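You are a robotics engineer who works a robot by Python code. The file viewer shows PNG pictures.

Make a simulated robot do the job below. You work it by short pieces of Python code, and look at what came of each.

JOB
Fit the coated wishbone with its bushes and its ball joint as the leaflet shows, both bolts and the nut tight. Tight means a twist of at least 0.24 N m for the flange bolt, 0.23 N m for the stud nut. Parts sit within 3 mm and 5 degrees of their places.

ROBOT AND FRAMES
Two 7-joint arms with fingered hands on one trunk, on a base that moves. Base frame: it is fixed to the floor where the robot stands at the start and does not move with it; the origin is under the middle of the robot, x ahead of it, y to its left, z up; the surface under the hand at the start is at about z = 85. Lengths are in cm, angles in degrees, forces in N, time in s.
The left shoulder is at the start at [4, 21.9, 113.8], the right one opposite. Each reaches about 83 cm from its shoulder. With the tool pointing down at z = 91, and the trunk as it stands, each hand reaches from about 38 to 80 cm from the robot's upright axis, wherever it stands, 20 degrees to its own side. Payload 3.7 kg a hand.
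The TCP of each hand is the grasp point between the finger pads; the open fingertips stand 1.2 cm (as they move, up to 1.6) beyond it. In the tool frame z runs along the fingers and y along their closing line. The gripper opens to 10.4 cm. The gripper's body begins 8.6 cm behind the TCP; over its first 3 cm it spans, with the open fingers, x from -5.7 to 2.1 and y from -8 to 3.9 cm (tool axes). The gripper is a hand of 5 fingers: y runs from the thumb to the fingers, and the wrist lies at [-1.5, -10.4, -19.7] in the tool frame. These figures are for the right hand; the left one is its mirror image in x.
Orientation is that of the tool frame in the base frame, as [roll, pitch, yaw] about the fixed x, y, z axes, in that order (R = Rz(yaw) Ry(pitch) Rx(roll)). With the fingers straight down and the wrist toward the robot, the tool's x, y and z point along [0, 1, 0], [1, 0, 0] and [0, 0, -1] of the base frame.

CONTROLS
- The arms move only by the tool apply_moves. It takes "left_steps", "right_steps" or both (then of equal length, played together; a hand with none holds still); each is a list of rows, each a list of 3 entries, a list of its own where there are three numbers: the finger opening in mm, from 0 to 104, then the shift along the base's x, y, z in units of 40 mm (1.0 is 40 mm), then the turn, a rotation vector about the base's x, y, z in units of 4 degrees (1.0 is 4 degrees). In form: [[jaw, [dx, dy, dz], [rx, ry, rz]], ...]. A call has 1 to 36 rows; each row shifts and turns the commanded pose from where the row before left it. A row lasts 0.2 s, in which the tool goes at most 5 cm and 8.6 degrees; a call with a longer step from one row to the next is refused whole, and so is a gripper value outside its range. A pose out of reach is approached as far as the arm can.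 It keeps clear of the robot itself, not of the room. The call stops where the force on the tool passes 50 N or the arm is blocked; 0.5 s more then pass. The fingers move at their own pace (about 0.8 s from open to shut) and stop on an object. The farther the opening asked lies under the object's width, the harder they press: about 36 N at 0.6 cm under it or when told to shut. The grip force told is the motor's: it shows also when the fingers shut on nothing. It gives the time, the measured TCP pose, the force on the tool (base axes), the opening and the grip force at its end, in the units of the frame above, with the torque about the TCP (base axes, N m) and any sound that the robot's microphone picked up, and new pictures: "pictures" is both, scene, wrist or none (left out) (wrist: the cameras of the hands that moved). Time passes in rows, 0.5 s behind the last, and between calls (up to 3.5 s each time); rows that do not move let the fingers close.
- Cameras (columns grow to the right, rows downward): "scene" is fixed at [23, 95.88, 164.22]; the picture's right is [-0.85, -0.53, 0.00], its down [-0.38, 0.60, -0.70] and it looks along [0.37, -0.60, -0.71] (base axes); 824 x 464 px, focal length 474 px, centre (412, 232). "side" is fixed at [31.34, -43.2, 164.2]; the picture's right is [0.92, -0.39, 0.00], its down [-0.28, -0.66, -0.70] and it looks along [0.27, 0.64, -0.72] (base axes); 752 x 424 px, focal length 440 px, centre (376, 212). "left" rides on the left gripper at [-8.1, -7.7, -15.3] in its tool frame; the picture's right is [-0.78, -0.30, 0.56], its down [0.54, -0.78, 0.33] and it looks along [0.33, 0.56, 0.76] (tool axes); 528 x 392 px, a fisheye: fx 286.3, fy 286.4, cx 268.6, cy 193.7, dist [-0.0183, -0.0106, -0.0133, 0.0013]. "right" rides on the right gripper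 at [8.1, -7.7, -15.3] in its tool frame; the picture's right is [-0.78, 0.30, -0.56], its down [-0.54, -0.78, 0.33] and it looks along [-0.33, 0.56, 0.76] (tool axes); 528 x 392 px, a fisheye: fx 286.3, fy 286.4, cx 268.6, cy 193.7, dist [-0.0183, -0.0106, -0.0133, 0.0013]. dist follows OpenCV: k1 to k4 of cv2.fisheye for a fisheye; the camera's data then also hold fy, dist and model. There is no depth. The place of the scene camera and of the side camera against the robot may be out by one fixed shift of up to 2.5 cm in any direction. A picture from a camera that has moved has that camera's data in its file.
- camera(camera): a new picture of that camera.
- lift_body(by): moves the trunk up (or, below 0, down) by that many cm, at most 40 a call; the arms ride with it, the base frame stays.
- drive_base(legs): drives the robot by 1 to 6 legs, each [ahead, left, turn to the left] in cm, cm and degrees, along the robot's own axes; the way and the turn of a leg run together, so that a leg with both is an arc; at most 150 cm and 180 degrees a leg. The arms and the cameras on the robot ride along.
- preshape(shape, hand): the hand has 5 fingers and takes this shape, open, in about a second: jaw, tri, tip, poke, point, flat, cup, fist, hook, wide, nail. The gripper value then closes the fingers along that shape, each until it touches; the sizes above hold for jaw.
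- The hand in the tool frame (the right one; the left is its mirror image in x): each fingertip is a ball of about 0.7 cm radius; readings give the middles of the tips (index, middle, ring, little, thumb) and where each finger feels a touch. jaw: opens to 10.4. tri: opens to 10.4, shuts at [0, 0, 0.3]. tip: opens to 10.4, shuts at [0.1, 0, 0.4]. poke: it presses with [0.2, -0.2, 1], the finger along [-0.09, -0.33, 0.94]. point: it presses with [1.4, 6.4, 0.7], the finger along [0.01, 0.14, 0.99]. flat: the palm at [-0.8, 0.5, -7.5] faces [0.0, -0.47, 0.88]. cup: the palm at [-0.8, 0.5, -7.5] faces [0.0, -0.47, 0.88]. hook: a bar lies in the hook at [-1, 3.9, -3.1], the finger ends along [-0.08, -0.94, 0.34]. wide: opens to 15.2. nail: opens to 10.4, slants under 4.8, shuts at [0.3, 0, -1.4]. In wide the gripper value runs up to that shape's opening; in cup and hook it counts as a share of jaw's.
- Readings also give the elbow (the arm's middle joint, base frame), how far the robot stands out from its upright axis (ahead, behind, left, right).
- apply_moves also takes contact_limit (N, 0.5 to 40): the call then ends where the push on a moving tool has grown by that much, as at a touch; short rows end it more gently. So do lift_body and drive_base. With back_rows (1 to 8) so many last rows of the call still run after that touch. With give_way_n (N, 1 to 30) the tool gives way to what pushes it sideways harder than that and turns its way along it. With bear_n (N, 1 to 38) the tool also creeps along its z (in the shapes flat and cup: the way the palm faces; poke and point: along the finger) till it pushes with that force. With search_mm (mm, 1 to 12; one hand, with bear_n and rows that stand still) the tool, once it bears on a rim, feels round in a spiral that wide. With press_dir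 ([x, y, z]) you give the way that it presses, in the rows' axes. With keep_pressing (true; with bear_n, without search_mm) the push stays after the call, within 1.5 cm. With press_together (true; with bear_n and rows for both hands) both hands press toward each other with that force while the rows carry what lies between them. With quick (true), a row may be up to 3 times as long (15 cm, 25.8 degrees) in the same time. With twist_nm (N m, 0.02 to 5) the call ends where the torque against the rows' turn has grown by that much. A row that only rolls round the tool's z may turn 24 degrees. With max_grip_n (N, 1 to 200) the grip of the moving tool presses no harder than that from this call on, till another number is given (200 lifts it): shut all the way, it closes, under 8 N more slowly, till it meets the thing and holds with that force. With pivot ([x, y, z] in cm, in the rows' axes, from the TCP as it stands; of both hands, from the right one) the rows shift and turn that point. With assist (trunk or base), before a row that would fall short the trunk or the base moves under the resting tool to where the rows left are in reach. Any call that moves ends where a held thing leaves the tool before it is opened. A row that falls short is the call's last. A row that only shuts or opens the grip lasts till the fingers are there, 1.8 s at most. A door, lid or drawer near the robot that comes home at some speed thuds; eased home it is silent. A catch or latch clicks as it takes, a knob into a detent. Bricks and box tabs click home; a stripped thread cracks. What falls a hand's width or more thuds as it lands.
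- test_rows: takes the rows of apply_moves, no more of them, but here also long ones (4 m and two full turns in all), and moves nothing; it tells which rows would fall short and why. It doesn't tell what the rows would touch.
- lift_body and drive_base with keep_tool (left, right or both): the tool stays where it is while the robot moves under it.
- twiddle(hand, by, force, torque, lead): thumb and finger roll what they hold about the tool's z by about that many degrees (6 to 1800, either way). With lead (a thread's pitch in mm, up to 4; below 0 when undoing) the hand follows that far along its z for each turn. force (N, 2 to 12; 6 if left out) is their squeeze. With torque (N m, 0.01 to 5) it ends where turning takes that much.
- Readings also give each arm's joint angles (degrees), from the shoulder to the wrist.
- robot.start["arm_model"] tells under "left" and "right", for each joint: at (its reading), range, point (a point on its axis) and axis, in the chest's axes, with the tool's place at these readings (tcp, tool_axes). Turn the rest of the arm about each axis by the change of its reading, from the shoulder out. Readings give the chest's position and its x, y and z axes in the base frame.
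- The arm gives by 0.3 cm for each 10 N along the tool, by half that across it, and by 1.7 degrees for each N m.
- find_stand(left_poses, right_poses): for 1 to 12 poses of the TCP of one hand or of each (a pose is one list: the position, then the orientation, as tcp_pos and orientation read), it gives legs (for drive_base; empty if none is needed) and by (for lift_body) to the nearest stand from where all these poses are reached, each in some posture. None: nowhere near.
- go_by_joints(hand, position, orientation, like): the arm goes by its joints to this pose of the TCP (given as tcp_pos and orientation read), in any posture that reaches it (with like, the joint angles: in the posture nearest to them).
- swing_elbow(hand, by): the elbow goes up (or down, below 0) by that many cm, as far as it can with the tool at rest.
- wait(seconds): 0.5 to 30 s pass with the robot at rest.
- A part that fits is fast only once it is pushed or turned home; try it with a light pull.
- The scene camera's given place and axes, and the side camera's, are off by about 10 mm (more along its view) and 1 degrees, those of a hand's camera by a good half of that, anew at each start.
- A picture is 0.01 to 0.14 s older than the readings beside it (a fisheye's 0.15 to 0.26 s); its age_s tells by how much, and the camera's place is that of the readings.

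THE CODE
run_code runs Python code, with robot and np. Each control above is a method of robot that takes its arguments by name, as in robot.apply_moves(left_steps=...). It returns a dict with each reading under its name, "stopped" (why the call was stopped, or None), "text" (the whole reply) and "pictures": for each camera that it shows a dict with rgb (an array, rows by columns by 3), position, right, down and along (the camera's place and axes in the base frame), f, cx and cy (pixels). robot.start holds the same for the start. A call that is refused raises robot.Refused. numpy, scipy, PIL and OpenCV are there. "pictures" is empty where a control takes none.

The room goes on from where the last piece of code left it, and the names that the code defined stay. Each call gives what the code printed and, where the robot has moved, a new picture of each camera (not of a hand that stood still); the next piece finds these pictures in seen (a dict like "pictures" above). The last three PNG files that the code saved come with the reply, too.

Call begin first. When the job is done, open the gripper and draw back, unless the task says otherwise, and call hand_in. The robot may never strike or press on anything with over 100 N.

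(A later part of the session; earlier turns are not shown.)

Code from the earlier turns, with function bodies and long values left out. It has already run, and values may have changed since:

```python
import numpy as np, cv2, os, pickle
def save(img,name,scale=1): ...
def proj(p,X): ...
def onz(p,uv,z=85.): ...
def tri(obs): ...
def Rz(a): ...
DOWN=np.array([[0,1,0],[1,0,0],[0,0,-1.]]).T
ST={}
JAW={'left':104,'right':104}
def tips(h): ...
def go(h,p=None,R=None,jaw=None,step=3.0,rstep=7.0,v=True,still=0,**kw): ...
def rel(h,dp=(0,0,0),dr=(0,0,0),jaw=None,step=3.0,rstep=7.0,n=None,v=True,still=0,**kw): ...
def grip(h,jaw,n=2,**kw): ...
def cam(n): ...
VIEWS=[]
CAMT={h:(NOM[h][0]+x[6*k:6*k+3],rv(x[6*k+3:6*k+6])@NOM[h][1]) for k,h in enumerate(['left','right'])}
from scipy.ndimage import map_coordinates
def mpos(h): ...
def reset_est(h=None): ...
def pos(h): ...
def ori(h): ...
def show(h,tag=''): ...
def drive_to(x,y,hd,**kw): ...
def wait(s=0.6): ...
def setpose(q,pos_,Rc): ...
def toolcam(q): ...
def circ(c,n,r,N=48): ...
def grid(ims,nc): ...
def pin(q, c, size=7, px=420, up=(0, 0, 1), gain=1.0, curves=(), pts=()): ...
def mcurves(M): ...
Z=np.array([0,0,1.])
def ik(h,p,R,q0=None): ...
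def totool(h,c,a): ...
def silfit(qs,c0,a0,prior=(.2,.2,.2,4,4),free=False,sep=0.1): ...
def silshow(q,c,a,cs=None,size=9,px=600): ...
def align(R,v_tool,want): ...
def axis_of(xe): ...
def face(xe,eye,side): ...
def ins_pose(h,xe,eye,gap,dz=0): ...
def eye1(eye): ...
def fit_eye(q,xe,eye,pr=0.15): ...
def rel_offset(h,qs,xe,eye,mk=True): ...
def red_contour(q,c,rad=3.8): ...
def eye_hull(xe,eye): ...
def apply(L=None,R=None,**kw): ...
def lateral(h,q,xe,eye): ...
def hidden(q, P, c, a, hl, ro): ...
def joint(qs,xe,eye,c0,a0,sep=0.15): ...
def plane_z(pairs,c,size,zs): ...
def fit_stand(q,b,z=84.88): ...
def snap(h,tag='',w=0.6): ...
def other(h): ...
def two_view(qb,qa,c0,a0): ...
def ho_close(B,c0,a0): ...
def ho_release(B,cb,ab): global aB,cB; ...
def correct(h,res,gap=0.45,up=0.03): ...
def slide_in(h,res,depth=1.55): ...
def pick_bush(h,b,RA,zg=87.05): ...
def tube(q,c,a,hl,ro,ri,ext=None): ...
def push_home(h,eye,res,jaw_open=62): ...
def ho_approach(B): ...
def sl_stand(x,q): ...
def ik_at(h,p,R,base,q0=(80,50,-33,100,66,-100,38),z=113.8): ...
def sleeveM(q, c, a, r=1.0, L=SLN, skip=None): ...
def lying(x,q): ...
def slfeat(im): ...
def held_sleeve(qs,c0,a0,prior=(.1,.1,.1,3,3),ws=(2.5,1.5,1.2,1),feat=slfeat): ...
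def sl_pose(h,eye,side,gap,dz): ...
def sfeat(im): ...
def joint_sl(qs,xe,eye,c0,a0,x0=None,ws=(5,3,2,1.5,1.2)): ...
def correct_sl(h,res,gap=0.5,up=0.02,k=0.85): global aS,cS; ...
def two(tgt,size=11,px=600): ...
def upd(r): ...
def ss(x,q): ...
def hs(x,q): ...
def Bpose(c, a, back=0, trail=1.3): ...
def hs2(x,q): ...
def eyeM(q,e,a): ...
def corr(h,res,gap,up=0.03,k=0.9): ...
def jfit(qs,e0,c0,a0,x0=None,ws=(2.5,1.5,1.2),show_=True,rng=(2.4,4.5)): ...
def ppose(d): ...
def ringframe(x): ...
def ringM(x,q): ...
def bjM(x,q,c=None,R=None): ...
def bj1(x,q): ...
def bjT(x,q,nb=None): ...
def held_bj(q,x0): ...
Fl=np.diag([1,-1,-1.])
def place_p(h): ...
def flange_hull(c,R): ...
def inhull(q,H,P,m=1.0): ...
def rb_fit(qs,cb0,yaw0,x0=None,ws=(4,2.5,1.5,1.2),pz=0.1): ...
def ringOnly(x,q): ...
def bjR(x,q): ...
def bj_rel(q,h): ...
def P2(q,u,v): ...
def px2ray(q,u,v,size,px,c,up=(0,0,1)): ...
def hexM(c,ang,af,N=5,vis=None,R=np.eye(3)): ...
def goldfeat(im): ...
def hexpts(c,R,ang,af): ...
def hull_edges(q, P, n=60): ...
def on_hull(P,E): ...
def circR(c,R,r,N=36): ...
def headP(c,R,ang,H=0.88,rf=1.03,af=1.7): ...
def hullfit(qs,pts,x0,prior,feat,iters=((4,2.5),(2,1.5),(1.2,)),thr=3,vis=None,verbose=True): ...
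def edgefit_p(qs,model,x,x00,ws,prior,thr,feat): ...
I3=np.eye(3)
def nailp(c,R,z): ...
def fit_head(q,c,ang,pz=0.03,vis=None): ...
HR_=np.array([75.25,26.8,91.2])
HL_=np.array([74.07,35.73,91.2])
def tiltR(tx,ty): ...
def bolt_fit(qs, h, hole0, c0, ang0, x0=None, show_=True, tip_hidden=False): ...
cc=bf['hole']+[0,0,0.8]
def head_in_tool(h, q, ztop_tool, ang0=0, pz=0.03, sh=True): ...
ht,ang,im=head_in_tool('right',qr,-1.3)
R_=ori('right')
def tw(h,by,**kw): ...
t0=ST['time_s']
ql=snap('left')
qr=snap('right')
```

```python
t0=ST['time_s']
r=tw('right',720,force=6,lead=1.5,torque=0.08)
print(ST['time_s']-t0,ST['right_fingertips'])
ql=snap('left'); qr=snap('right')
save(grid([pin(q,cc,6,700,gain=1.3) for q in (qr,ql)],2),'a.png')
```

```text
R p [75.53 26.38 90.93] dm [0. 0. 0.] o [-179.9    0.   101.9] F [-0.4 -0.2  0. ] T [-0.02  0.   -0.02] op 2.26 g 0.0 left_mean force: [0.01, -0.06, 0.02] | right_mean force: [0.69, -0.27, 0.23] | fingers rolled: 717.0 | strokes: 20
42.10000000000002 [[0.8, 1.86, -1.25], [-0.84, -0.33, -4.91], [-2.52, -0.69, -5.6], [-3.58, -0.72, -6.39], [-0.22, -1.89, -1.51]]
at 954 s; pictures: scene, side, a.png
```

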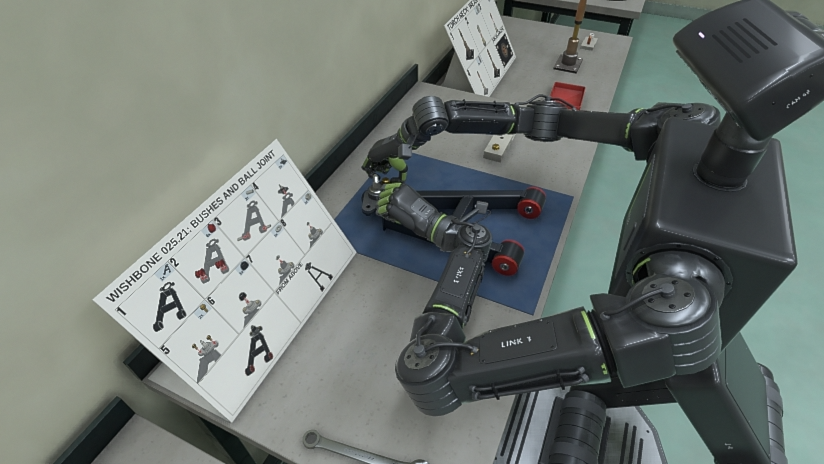

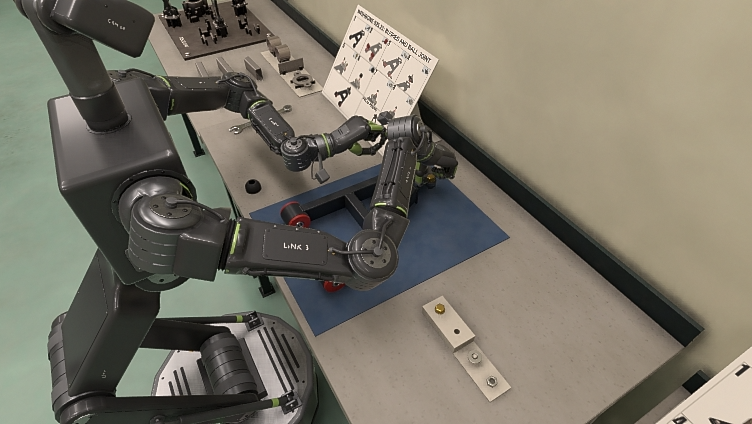

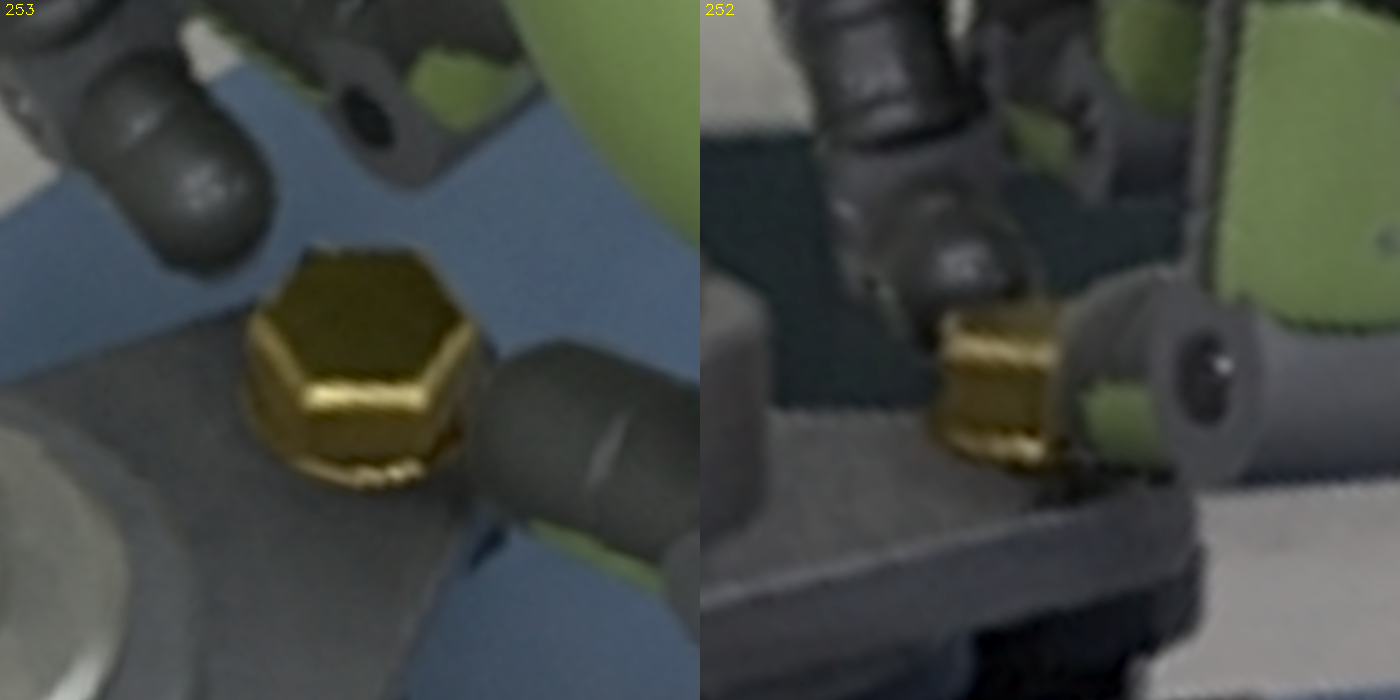

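```python
P_B1=mpos('right').copy()
rel('right',jaw=30,n=2,v=False)
rel('right',[0,0,8],step=1.5)
go('right',[62,6,104],Rz(0)@DOWN)
go('left',pos('left')+[-6,3,8],step=2)
go('left',[54,44,105],Rz(0)@DOWN); print(ST['left_joint angles'],ST['right_joint angles'],ST['right_elbow'])
go('right',[58,-4,105],Rz(0)@DOWN)
drive_to(13.3,18,7.6)
RK=Rz(-22)@DOWN
print(ik('left',np.array([60.72,-4.85,87]),RK),ik('left',HL_,Rz(-15)@DOWN)); print(pos('left'),pos('right'),ST['right_elbow'])
sc=cam('scene')
for nm,uv in dict(tray=(566,97),stand=(568,64),lf1=(487,97),lf2=(518,57)).items(): print(nm,onz(sc,uv,85))
```

```text
R p [75.52 26.51 98.75] dm [-0.01  0.13 -0.17] o [-179.9    0.   101.9] F [ 0.  -1.  -0.5] T [-0.01 -0.02 -0.03] op 3.01 g 0.0 right joints allow a turn about the tool's z of: [90.0, -90.0]
 R p [ 62.     6.01 103.98] dm [-0.01  0.02 -0.04] o [-180.     0.    90.1] F [0.6 0.2 1. ] T [-0.01  0.04  0.02] op 3.01 g 0.0 right joints allow a turn about the tool's z of: [140.0, -200.0]
 L p [ 62.04  41.52 104.17] dm [0.11 0.02 0.06] o [124.1  -0.5  89.3] F [ 0.3 -0.2 -0.6] T [ 0.    0.02 -0.01] op 0.03 g 3.1 left joints allow a turn about the tool's z of: [110.0, -80.0]
 L p [ 53.99  43.99 105.  ] dm [-0.06 -0.03  0.02] o [-180.    0.   90.] F [-0.2 -0.1 -0.3] T [0.   0.02 0.01] op 0.03 g 2.7 left joints allow a turn about the tool's z of: [220.0, -140.0]
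[88.0, 33.9, -64.6, 122.6, 64.5, -102.5, 71.5] [64.6, 62.2, -37.6, 119.1, 62.2, -99.3, 48.5] [37.44, -16.13, 108.39]
 R p [ 57.98  -4.02 105.  ] dm [-0.05 -0.07 -0.01] o [-180.     0.    89.9] F [ 0.  -0.4 -0.4] T [ 0.03  0.01 -0.01] op 3.01 g 0.1 right joints allow a turn about the tool's z of: [40.0, -170.0]
base [13.19, 18.3, 7.7] None 
(array([ 76.5, -22. , -90. ,  64.2,  43.8, -66.8,  63.5]), 1.2) (array([ 75.6,  26.6, -71.9,  76.6,  59. , -64.2,  26.7]), 0.0)
[ 55.06  32.18 104.87] [ 59.07 -15.77 104.99] [26.6, -33.87, 114.15]
tray [ 54.5  -49.82  85.  ]
stand [ 61.71 -72.82  85.  ]
lf1 [ 76.41 -36.15  85.  ]
lf2 [ 79.26 -68.48  85.  ]
at 967 s; pictures: scene, right, left, side
```

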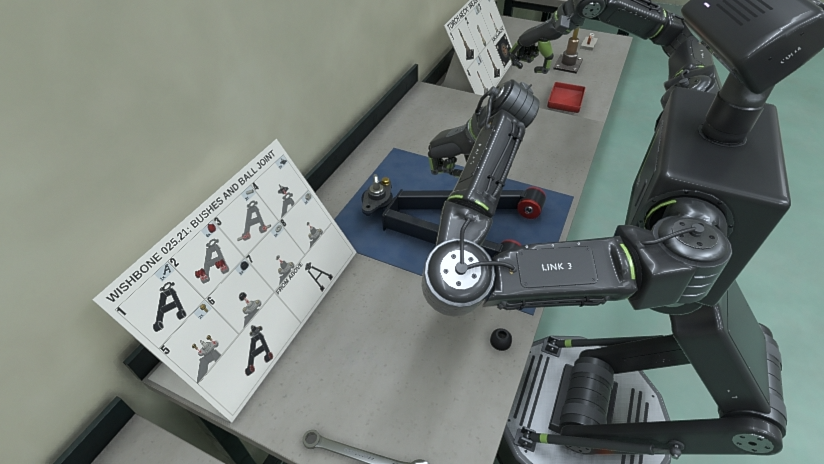

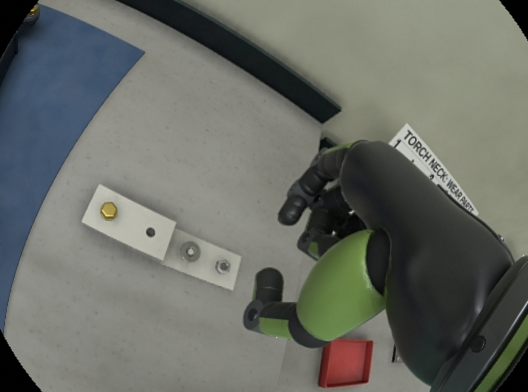

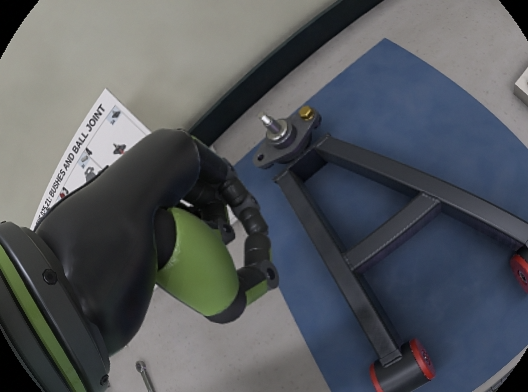

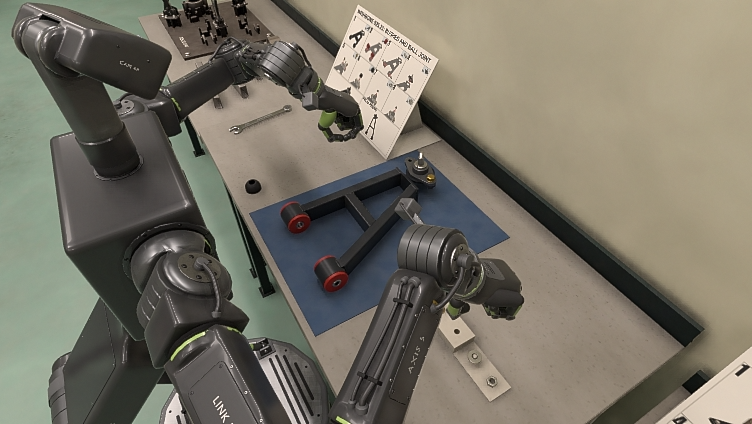

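```python
for b in ((14,12,7.6),(14.5,9,7.6),(14,14,0)):
    print(b,ik_at('left',np.array([60.72,-4.85,87]),RK,b),ik_at('left',np.array([60.72,-4.85,95]),RK,b),ik_at('left',HL_,Rz(-15)@DOWN,b),ik_at('right',HR_,Rz(12)@DOWN,b))
```

```text
(14, 12, 7.6) (array([ 64. , -14.3, -75.7,  77.3,  30.2, -81.1,  54.2]), 0.0, array([ 43.59,  28.1 , 101.13])) (array([ 73.4, -15.5, -71.1,  79. ,  38. , -87.7,  54. ]), 0.0, array([ 45.22,  27.72, 105.99])) (array([ 64. ,  30.1, -51.3,  78.8,  53.3, -72.1,  13.9]), 0.0, array([ 38.89,  51.96, 102.72])) (array([ 73.2,  -3.4, -64.9,  58.6,  33.2, -78.3,  50.6]), 0.0, array([ 50.62,  -1.66, 105.62]))
(14.5, 9, 7.6) (array([ 62.8,  -8.8, -75. ,  84.7,  30.3, -83.1,  54.2]), 0.0, array([ 44.14,  28.09, 100.22])) (array([ 72.2, -10.2, -70.4,  86.3,  38.4, -89.9,  54.4]), 0.0, array([ 45.96,  27.61, 105.16])) (array([ 63. ,  33.3, -49.5,  79. ,  55.5, -71.7,  10.5]), 0.0, array([ 38.23,  50.41, 102.71])) (array([ 74.7,  -8.9, -65.8,  52. ,  32.9, -76.7,  51.2]), 0.0, array([ 50.43,  -1.7 , 106.53]))
(14, 14, 0) (array([ 63.9,  -9.5, -74.2,  80.1,  28.7, -84.2,  58.2]), 0.0, array([ 46.1 ,  28.67, 100.82])) (array([ 73.1, -10.6, -70. ,  81.8,  36.5, -90.9,  57.9]), 0.0, array([ 47.74,  28.11, 105.65])) (array([ 59.9,  39.7, -48.7,  88.2,  52.4, -73.9,  20.8]), 0.0, array([ 40.65,  54.91, 102.39])) (array([ 74.6, -11.3, -65.9,  51.1,  34.8, -73.9,  45.8]), 0.0, array([ 47.89,  -0.02, 106.56]))
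at 967 s; pictures: none, as the robot has not moved
```

```python
go('right',[57,-20,107],Rz(-10)@DOWN,v=False)
drive_to(14,11,7.6); print(pos('right'),ST['right_elbow'])
b1=np.array([60.72,-4.85,88.45])
grip('left',28,n=3,v=False); t=np.array(ST['left_fingertips']); TML=(t[0]+t[4])/2; print(TML)
TML=np.array([-0.22,-0.04,-1.44])
go('left',[58,8,101],RK)
go('left',np.array([b1[0],b1[1],94.5])-RK@TML,RK,step=2)
q=snap('left')
def fit_head2(q,c,ang,vis=None):
    def pts(x,q): return headP(np.array([x[0],x[1],c[2]]),I3,x[2],0.95,1.03*x[3],1.65*x[3])
    x,m=hullfit([q],pts,[c[0],c[1],ang,1],(1,1,10,0.1),goldfeat,vis=vis,iters=((7,4),(2.5,1.5),(1.2,))); return x,m
x,m=fit_head2(q,b1,-22)
save(pin(q,b1,7,600,curves=mcurves(m(x,q))),'a.png')
```

```text
base [13.97, 11.02, 7.7] None 
[ 57.98 -27.37 107.27] [23.89, -41.46, 117.12]
[-0.23 -0.1  -1.46]
 L p [ 58.05   8.09 100.96] dm [ 0.05  0.09 -0.04] o [-179.8   -0.    68.1] F [-0.4 -0.5 -1.6] T [-0.02 -0.03  0.01] op 2.83 g 0.0 left joints allow a turn about the tool's z of: [150.0, -110.0]
 L p [60.85 -4.64 93.1 ] dm [0.03 0.04 0.07] o [180.   -0.1  67.9] F [-0.4  0.   0.5] T [-0.03 -0.02  0.01] op 2.83 g 0.0 left joints allow a turn about the tool's z of: [90.0, -30.0]
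hullfit [ 60.7   -4.85 -22.74   0.97]
at 975 s; pictures: scene, right, left, side, a.png
```

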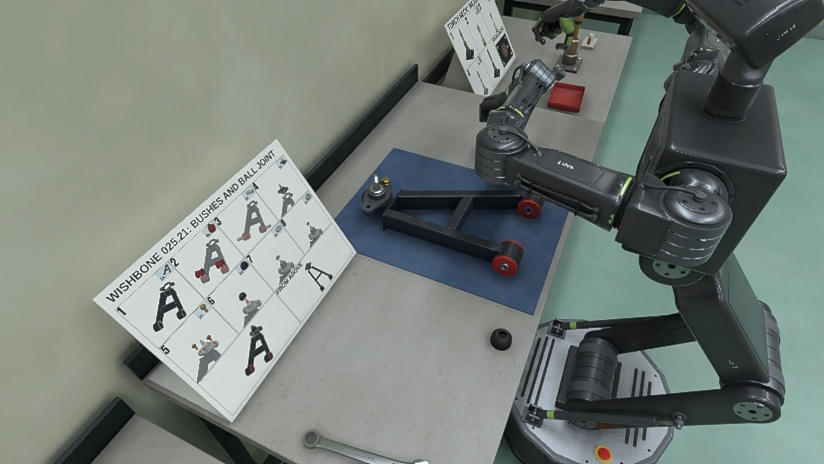

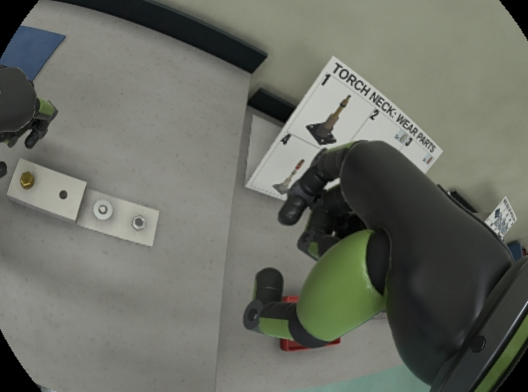

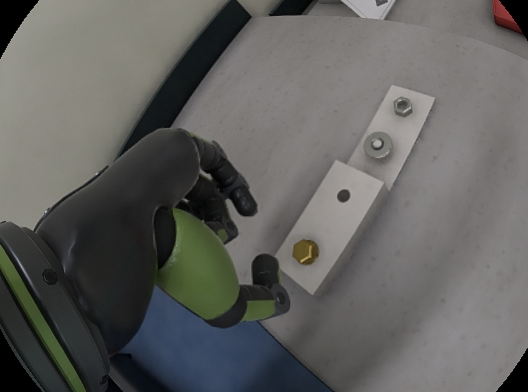

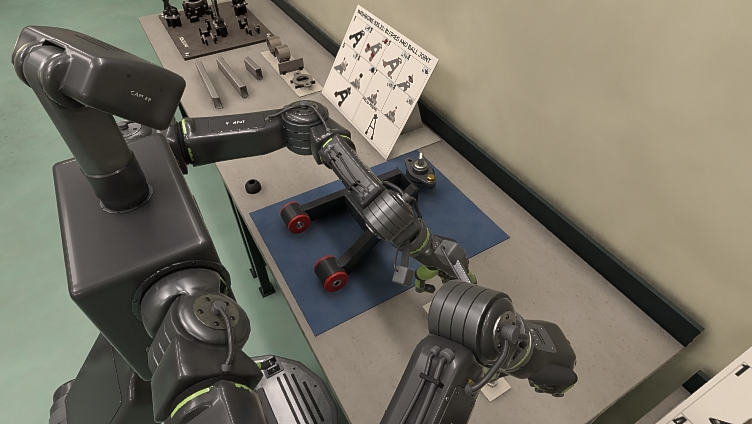

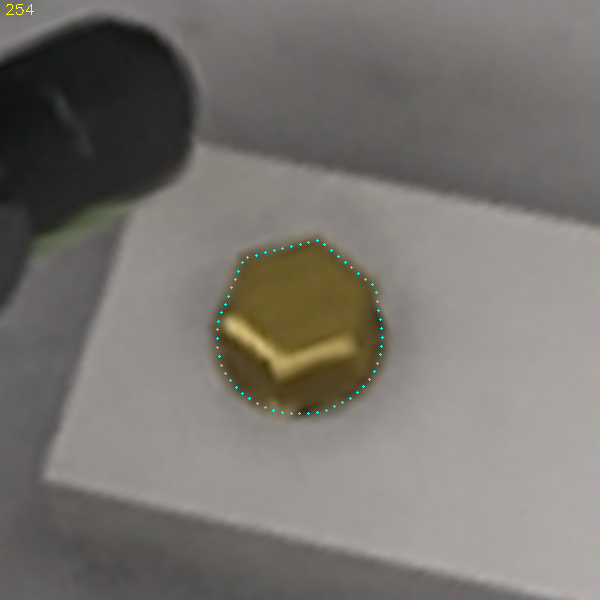

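```python
go('left',np.array([x[0],x[1],89.8])-RK@TML,RK,step=1,contact_limit=3)
q=snap('left'); tp=tips('left')
TH=np.vstack([circ(tp[4],tp[4]-q['position'],0.85),circ(tp[4]-1.5*RK[:,1],tp[4]-q['position'],0.9)])
x,m=fit_head2(q,np.array([x[0],x[1],88.45]),-22,vis=lambda q,P,x:~inhull(q,TH,P))
c=totool('left',np.array([x[0],x[1],88.45]),Z)[0]; print(c,ST['left_elbow'])
im=pin(q,b1,7,600,gain=1.3,curves=mcurves(m(x,q)))
dlt=c[:2]-TML[:2]
if np.linalg.norm(dlt)<0.35:
    rel('left',ori('left')@[dlt[0],dlt[1],0],n=1,v=False)
    r=rel('left',[0,0,-2.0],n=14,contact_limit=2.2,jaw=26,still=1)
q=snap('left'); save(grid([im,pin(q,b1,7,600,gain=1.3)],2),'a.png'); print(ST['left_fingertips'])
```

```text
L p [60.86 -4.62 88.39] dm [0.09 0.1  0.1 ] o [179.9  -0.   67.9] F [-0.4  0.1 -0.2] T [-0.02  0.    0.01] op 2.83 g 0.0 left joints allow a turn about the tool's z of: [90.0, -30.0]
hullfit [ 60.81  -4.89 -21.42   0.98]
[-0.27  0.06 -0.06] [46.39, 30.21, 110.67]
 L p [60.9  -4.7  86.61] dm [-0.08  0.14  0.  ] o [179.9  -0.   67.9] F [-0.2  0.1  1.6] T [ 0.   -0.01  0.05] op 2.65 g 0.1 left_touch: [[-0.63, 1.59, -0.68], -, -, -, -] | left joints allow a turn about the tool's z of: [90.0, -30.0] | stopped in row 15 (left hand): the force on the tool changed by as much as was asked; the commanded pose now lies on the row's line, as far along as the tool got
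[[-0.25, 2.02, -1.46], [0.87, -0.39, -4.7], [2.58, -0.71, -5.48], [3.67, -0.8, -6.27], [-0.19, -2.09, -1.53]]
at 983 s; pictures: scene, left, side, a.png
```

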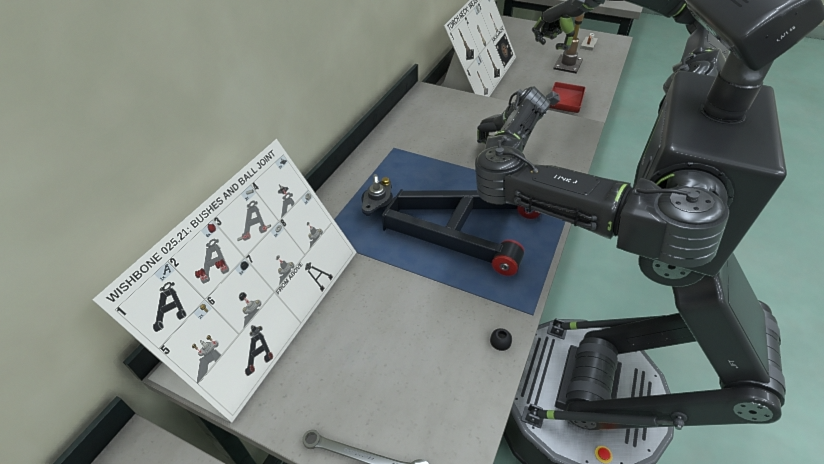

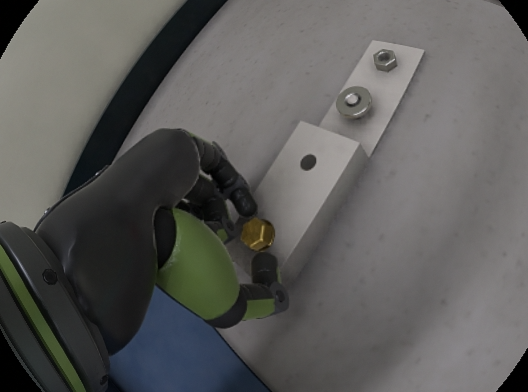

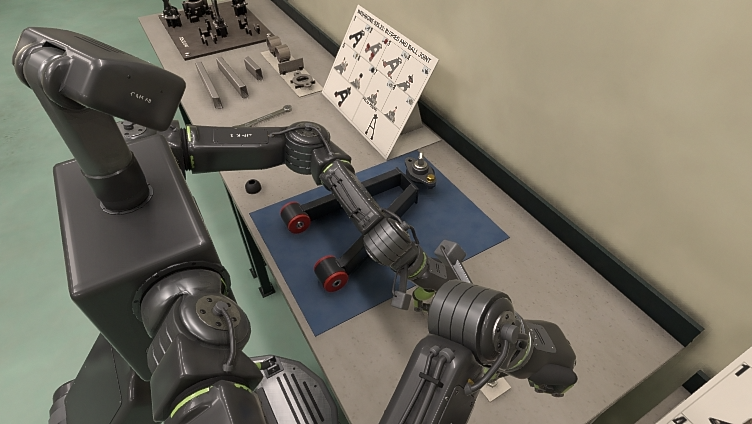

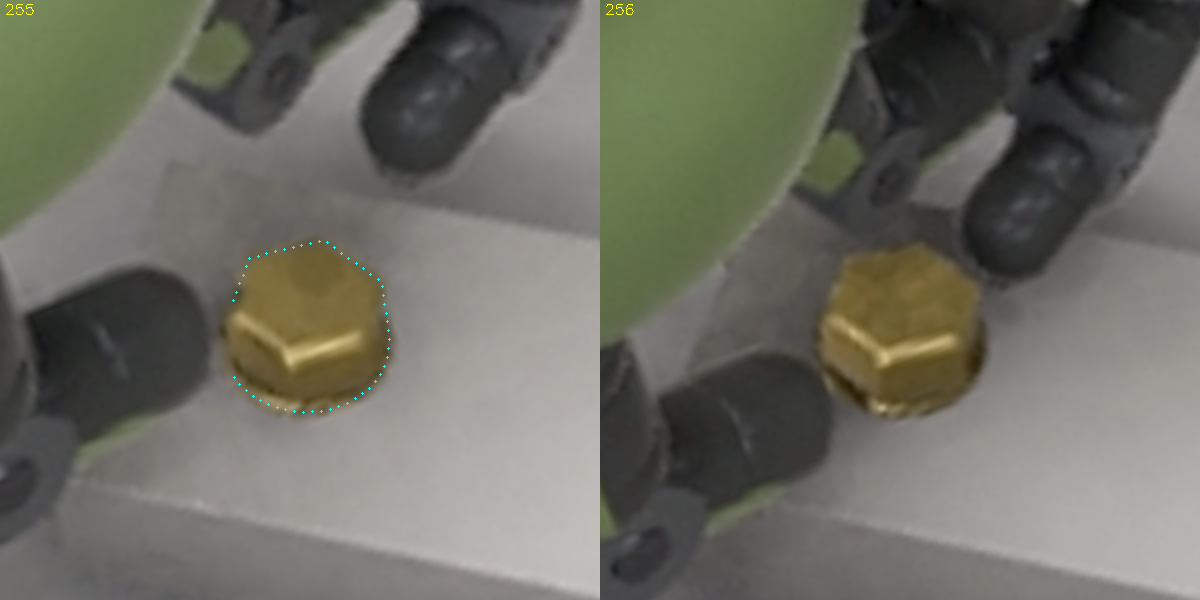

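```python
r=rel('left',jaw=0,n=3,max_grip_n=5,bear_n=2.5); print(ST['left_fingertips'])
rel('left',[0,0,0.9],n=3,still=2)
q=snap('left'); ims=[pin(toolcam(q),[-0.25,0,-0.5],6,600,up=(0,0,-1),gain=1.4)]
if ST['left_opening']>1.0:
    rel('left',[0,0,3.0],n=6,still=2); print(ST['left_fingertips'])
    q=snap('left'); ims.append(pin(toolcam(q),[-0.25,0,-0.5],6,600,up=(0,0,-1),gain=1.4))
save(grid(ims,2),'a.png')
```

```text
L p [60.84 -4.51 86.64] dm [0. 0. 0.] o [179.8  -0.2  67.8] F [ 1.5 -0.2  2.7] T [-0.03  0.01 -0.01] op 1.5 g 5.0 left_mean force: [1.8, 0.37, 2.64] | left_touch: [[-0.25, 1.01, -0.7], -, -, -, [-0.16, -1.15, -0.79]] | right_mean force: [0.02, 0.12, -0.17] | left joints allow a turn about the tool's z of: [90.0, -30.0]
[[-0.32, 1.46, -1.29], [0.92, -0.42, -5.56], [2.52, -0.68, -6.3], [3.59, -0.76, -6.84], [-0.32, -1.57, -1.5]]
 L p [60.89 -4.66 87.53] dm [ 0.04 -0.15 -0.02] o [179.8  -0.2  67.8] F [ 0.9 -0.1 -0.4] T [0.   0.   0.01] op 1.36 g 2.5 left_mean force: [1.43, 0.1, -0.63] | left_touch: [[-0.18, 0.94, -0.68], -, -, -, [-0.24, -1.0, -1.23]] | right_mean force: [0.28, 0.09, 0.29] | left joints allow a turn about the tool's z of: [90.0, -30.0]
 L p [60.88 -4.65 90.51] dm [-0.01  0.01 -0.04] o [179.8  -0.2  67.8] F [-0.6 -0.3  0.7] T [ 0.   -0.02  0.  ] op 1.17 g 3.3 left_mean force: [0.14, -0.05, -0.06] | left_touch: [[-0.27, 0.66, -1.21], -, -, -, [-0.22, -1.05, -1.36]] | right_mean force: [0.01, 0.07, -0.06] | left joints allow a turn about the tool's z of: [90.0, -30.0]
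[[-0.27, 1.31, -1.3], [0.85, -0.46, -5.28], [2.44, -0.47, -6.19], [3.71, -0.68, -6.72], [-0.25, -1.61, -1.35]]
at 989 s; pictures: scene, left, side, a.png
```

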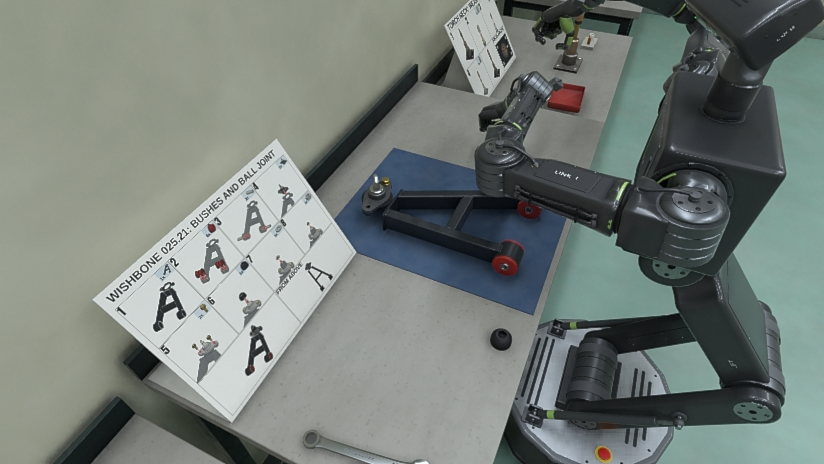

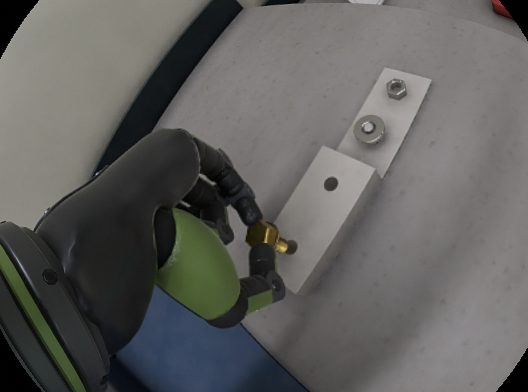

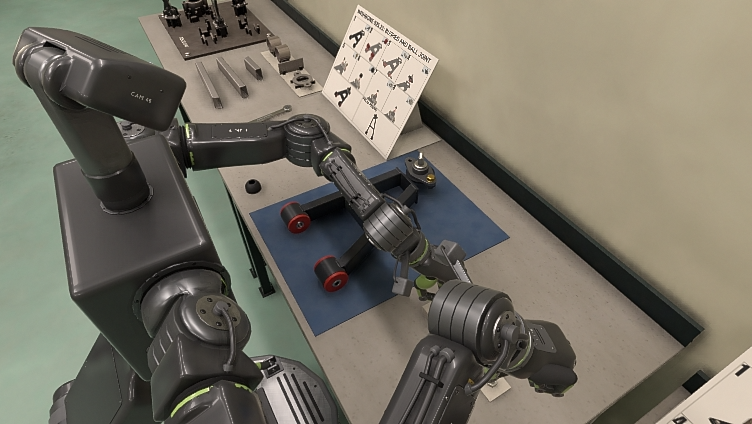

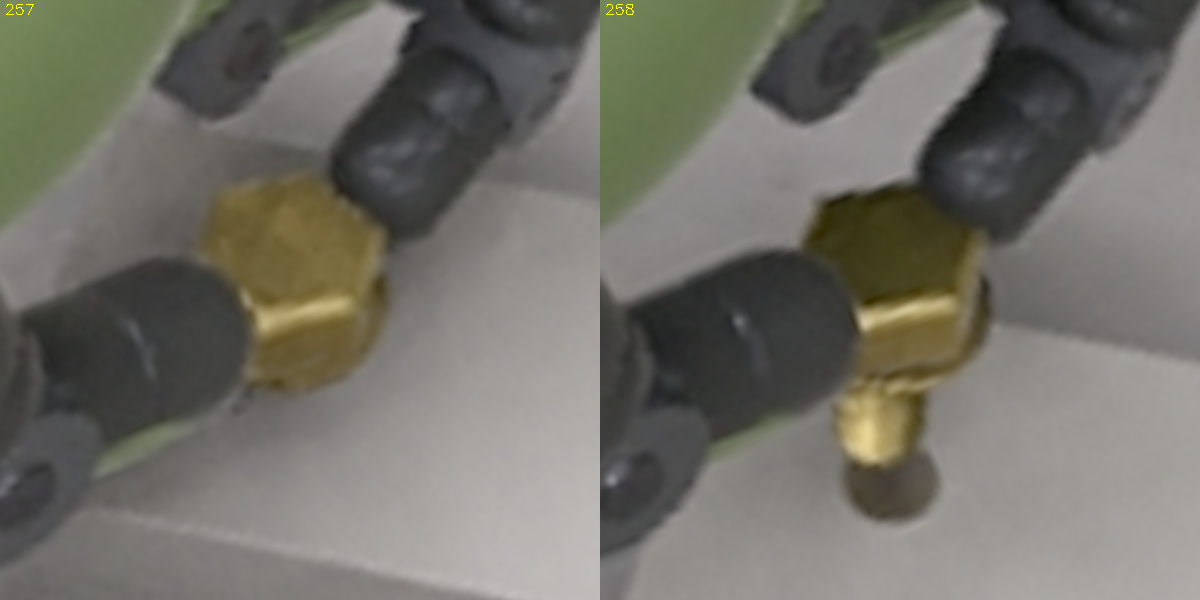

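```python
ims=[]
for k in range(3):
    wait(2.0); show('left'); q=snap('left'); qt=toolcam(q)
    ims.append(pin(qt,[-0.25,0,-0.5],5,500,up=(0,0,-1),gain=1.4))
    G=goldfeat(q['rgb'])[205:270,235:305]; w=np.clip(G-40,0,30); yy,xx_=np.mgrid[:G.shape[0],:G.shape[1]]; print((w*xx_).sum()/w.sum(),(w*yy).sum()/w.sum(),ST['left_fingertips'][0],ST['left_fingertips'][4])
save(grid(ims,3),'a.png')
```

```text
L p [60.88 -4.65 90.51] dm [-0.01  0.01 -0.05] o [179.8  -0.2  67.8] F [ 0.1 -0.3  0. ] T [ 0.    0.02 -0.02] op 1.15 g 5.4 left_mean force: [-0.08, 0.07, -0.17] | left_touch: [[-0.13, 0.78, -1.16], -, -, -, [-0.28, -0.88, -1.28]] | right_mean force: [-0.05, 0.09, 0.05]
31.011151790750365 30.93334823215622 [-0.27, 1.31, -1.3] [-0.29, -1.53, -1.49]
 L p [60.88 -4.65 90.51] dm [-0.01  0.01 -0.05] o [179.8  -0.2  67.8] F [ 0.4 -0.4  0. ] T [ 0.01 -0.04  0.  ] op 1.15 g 4.6 left_mean force: [0.14, -0.14, -0.17] | left_touch: [[-0.15, 0.84, -1.2], -, -, -, [-0.23, -0.89, -1.35]] | right_mean force: [-0.08, 0.12, 0.12]
30.62089313538434 30.92013000500527 [-0.27, 1.31, -1.3] [-0.22, -1.53, -1.44]
 L p [60.88 -4.65 90.51] dm [-0.01  0.01 -0.05] o [179.8  -0.2  67.8] F [-0.1  0.5 -0.2] T [-0.01  0.   -0.01] op 1.19 g 5.0 left_mean force: [-0.15, 0.12, -0.26] | left_touch: [[-0.05, 0.84, -1.08], -, -, -, [-0.08, -0.89, -1.26]] | right_mean force: [0.15, 0.14, 0.16]
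30.480797590711973 30.99109158462121 [-0.27, 1.31, -1.3] [-0.22, -1.53, -1.44]
at 997 s; pictures: scene, side, a.png
```

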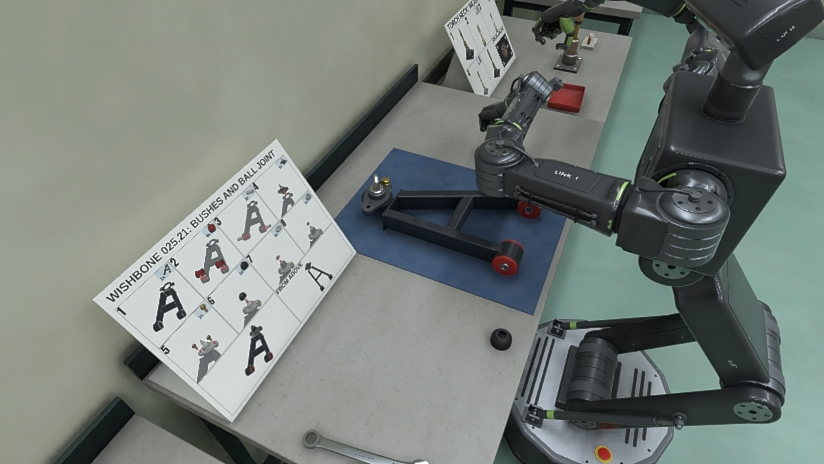

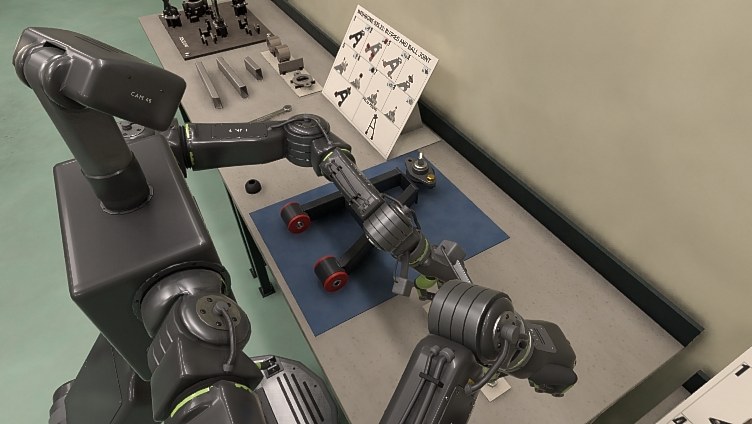

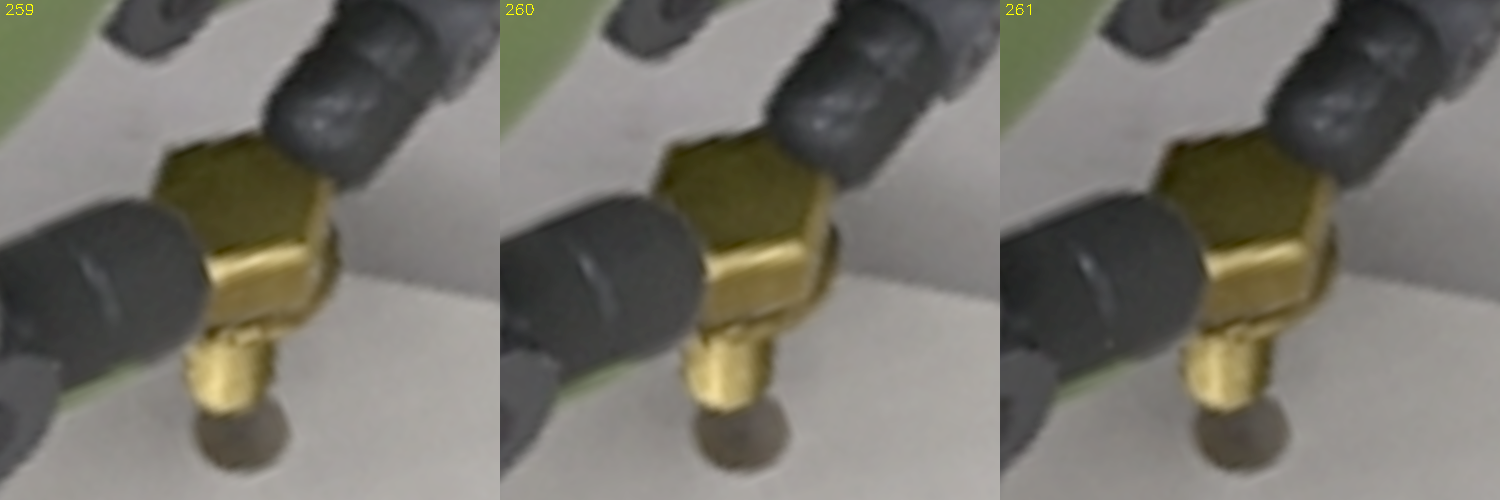

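```python
R_=ori('left')
rel('left',R_@np.array([-0.07,0.07,0])+[0.05,0,-0.9],n=3,v=False)
q=snap('left'); ims=[pin(toolcam(q),[-0.25,0,-0.0],5,500,up=(0,0,-1),gain=1.4)]
r=rel('left',[0,0,-2.6],n=12,contact_limit=2.0,still=1)
q=snap('left'); ims.append(pin(toolcam(q),[-0.25,0,-0.0],5,500,up=(0,0,-1),gain=1.4))
save(grid(ims,2),'a.png')
```

```text
L p [60.95 -4.74 86.99] dm [-0.04  0.08 -0.15] o [179.8  -0.2  67.8] F [0.2 0.3 0.2] T [0.01 0.04 0.03] op 1.23 g 4.7 left_touch: [[-0.08, 0.71, -1.17], -, -, -, [-0.05, -0.9, -1.26]] | left joints allow a turn about the tool's z of: [90.0, -30.0]
at 1001 s; pictures: scene, left, side, a.png
```

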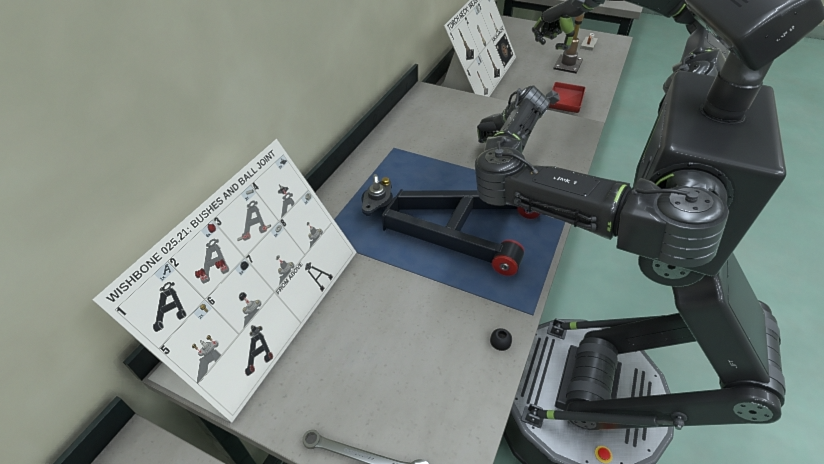

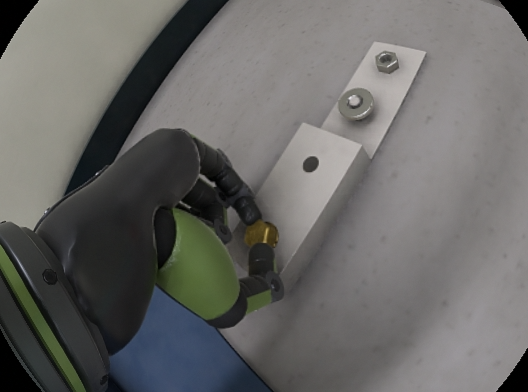

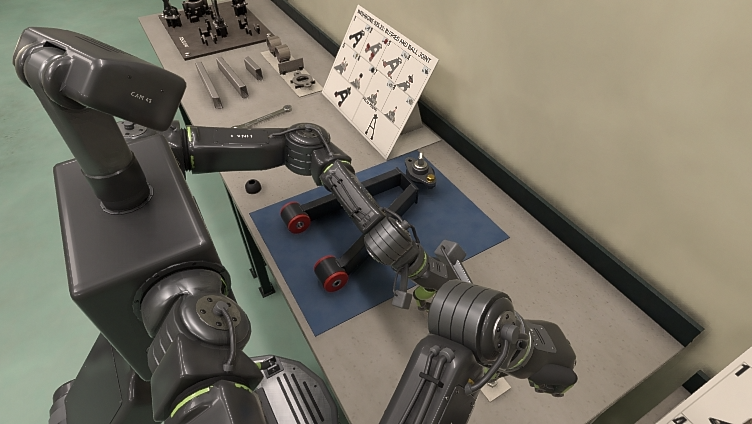

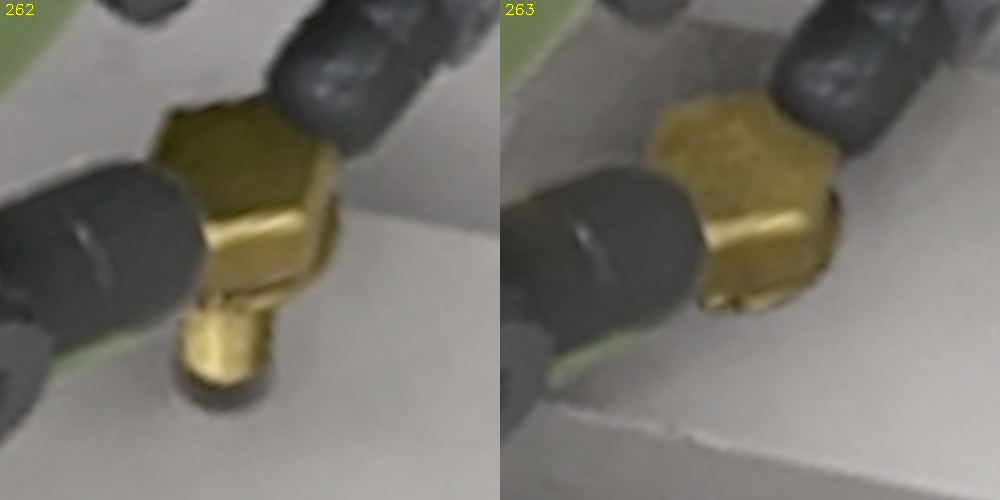

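```python
grip('left',27,n=3)
r=rel('left',[0,0,-0.6],n=6,contact_limit=2.2,still=1)
def head_in_tool(h,q,ztop_tool):
    qf=setpose(q,Fl@CAMT[h][0],Fl@CAMT[h][1]); tp=q['tips']@Fl.T
    TH=np.vstack([circ(tp[4],tp[4]-qf['position'],0.85),circ(tp[4]+[0,1.5,0],tp[4]-qf['position'],0.9)])
    best=None; c0=np.array([tp[[0,4],0].mean(),0.06])
    for a in (0,20,40):
        pts=lambda x,q: headP(np.array([x[0],x[1],-ztop_tool]),I3,x[2],0.95,1.03*x[3],1.65*x[3])
        x,m=hullfit([qf],pts,np.r_[c0,a,1],(.5,.5,20,0.05),goldfeat,vis=lambda q,P,x:~inhull(q,TH,P),verbose=False,iters=((6,3),(2,1.5),(1.2,)))
        P,T,v=m(x,qf)[0]; uv=proj(qf,P[v]); t=proj(qf,P[v]+0.01*T[v])-uv; t/=np.linalg.norm(t,axis=1)[:,None]; n=np.stack([t[:,1],-t[:,0]],1); G=goldfeat(q['rgb'])
        f=lambda w: map_coordinates(G,[w[:,1],w[:,0]],order=1)
        sc=np.abs(f(uv+0.8*n)-f(uv-0.8*n)).mean()
        if best is None or sc>best[0]: best=(sc,x,m)
    sc,x,m=best; ang=(x[2]-90+30)%60-30; c=np.array([x[0],-x[1],ztop_tool])
    im=pin(qf,Fl@c-[0,0,.4],5,500,gain=1.3,curves=mcurves(m(x,qf)))
    print('head top in tool',c,'flat angle',round(ang,1),'scale',x[3].round(2)); return c,ang,im
c,ang,im=head_in_tool('left',snap('left'),-1.62)
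c2,a2,im2=head_in_tool('right',VIEWS[238],-1.62); c3,a3,im3=head_in_tool('left',VIEWS[256],-1.62)
save(grid([im,im2,im3],3),'a.png')
```

```text
L p [60.95 -4.74 86.99] dm [-0.07  0.06 -0.15] o [179.8  -0.2  67.8] F [-0.1 -0.6  0.5] T [ 0.   -0.02  0.  ] op 2.67 g 0.1 left_mean force: [0.43, 0.29, 0.28] | right_mean force: [-0.19, 0.0, 0.08] | left joints allow a turn about the tool's z of: [90.0, -30.0]
 L p [60.95 -4.74 86.7 ] dm [-0.13  0.01  0.  ] o [179.8  -0.2  67.8] F [-0.6 -0.2  0.4] T [ 0.01 -0.07  0.  ] op 2.77 g 0.0 left_touch: [[-0.65, 1.67, -0.67], -, -, -, -] | left joints allow a turn about the tool's z of: [90.0, -30.0] | stopped in row 6 (left hand): the force on the tool changed by as much as was asked; the commanded pose now lies on the row's line, as far along as the tool got
head top in tool [-0.09 -0.17 -1.62] flat angle -3.8 scale 1.02
head top in tool [ 0.2  -0.01 -1.62] flat angle 0.6 scale 0.99
head top in tool [-0.04  0.04 -1.62] flat angle 7.7 scale 1.02
at 1005 s; pictures: scene, left, side, a.png
```

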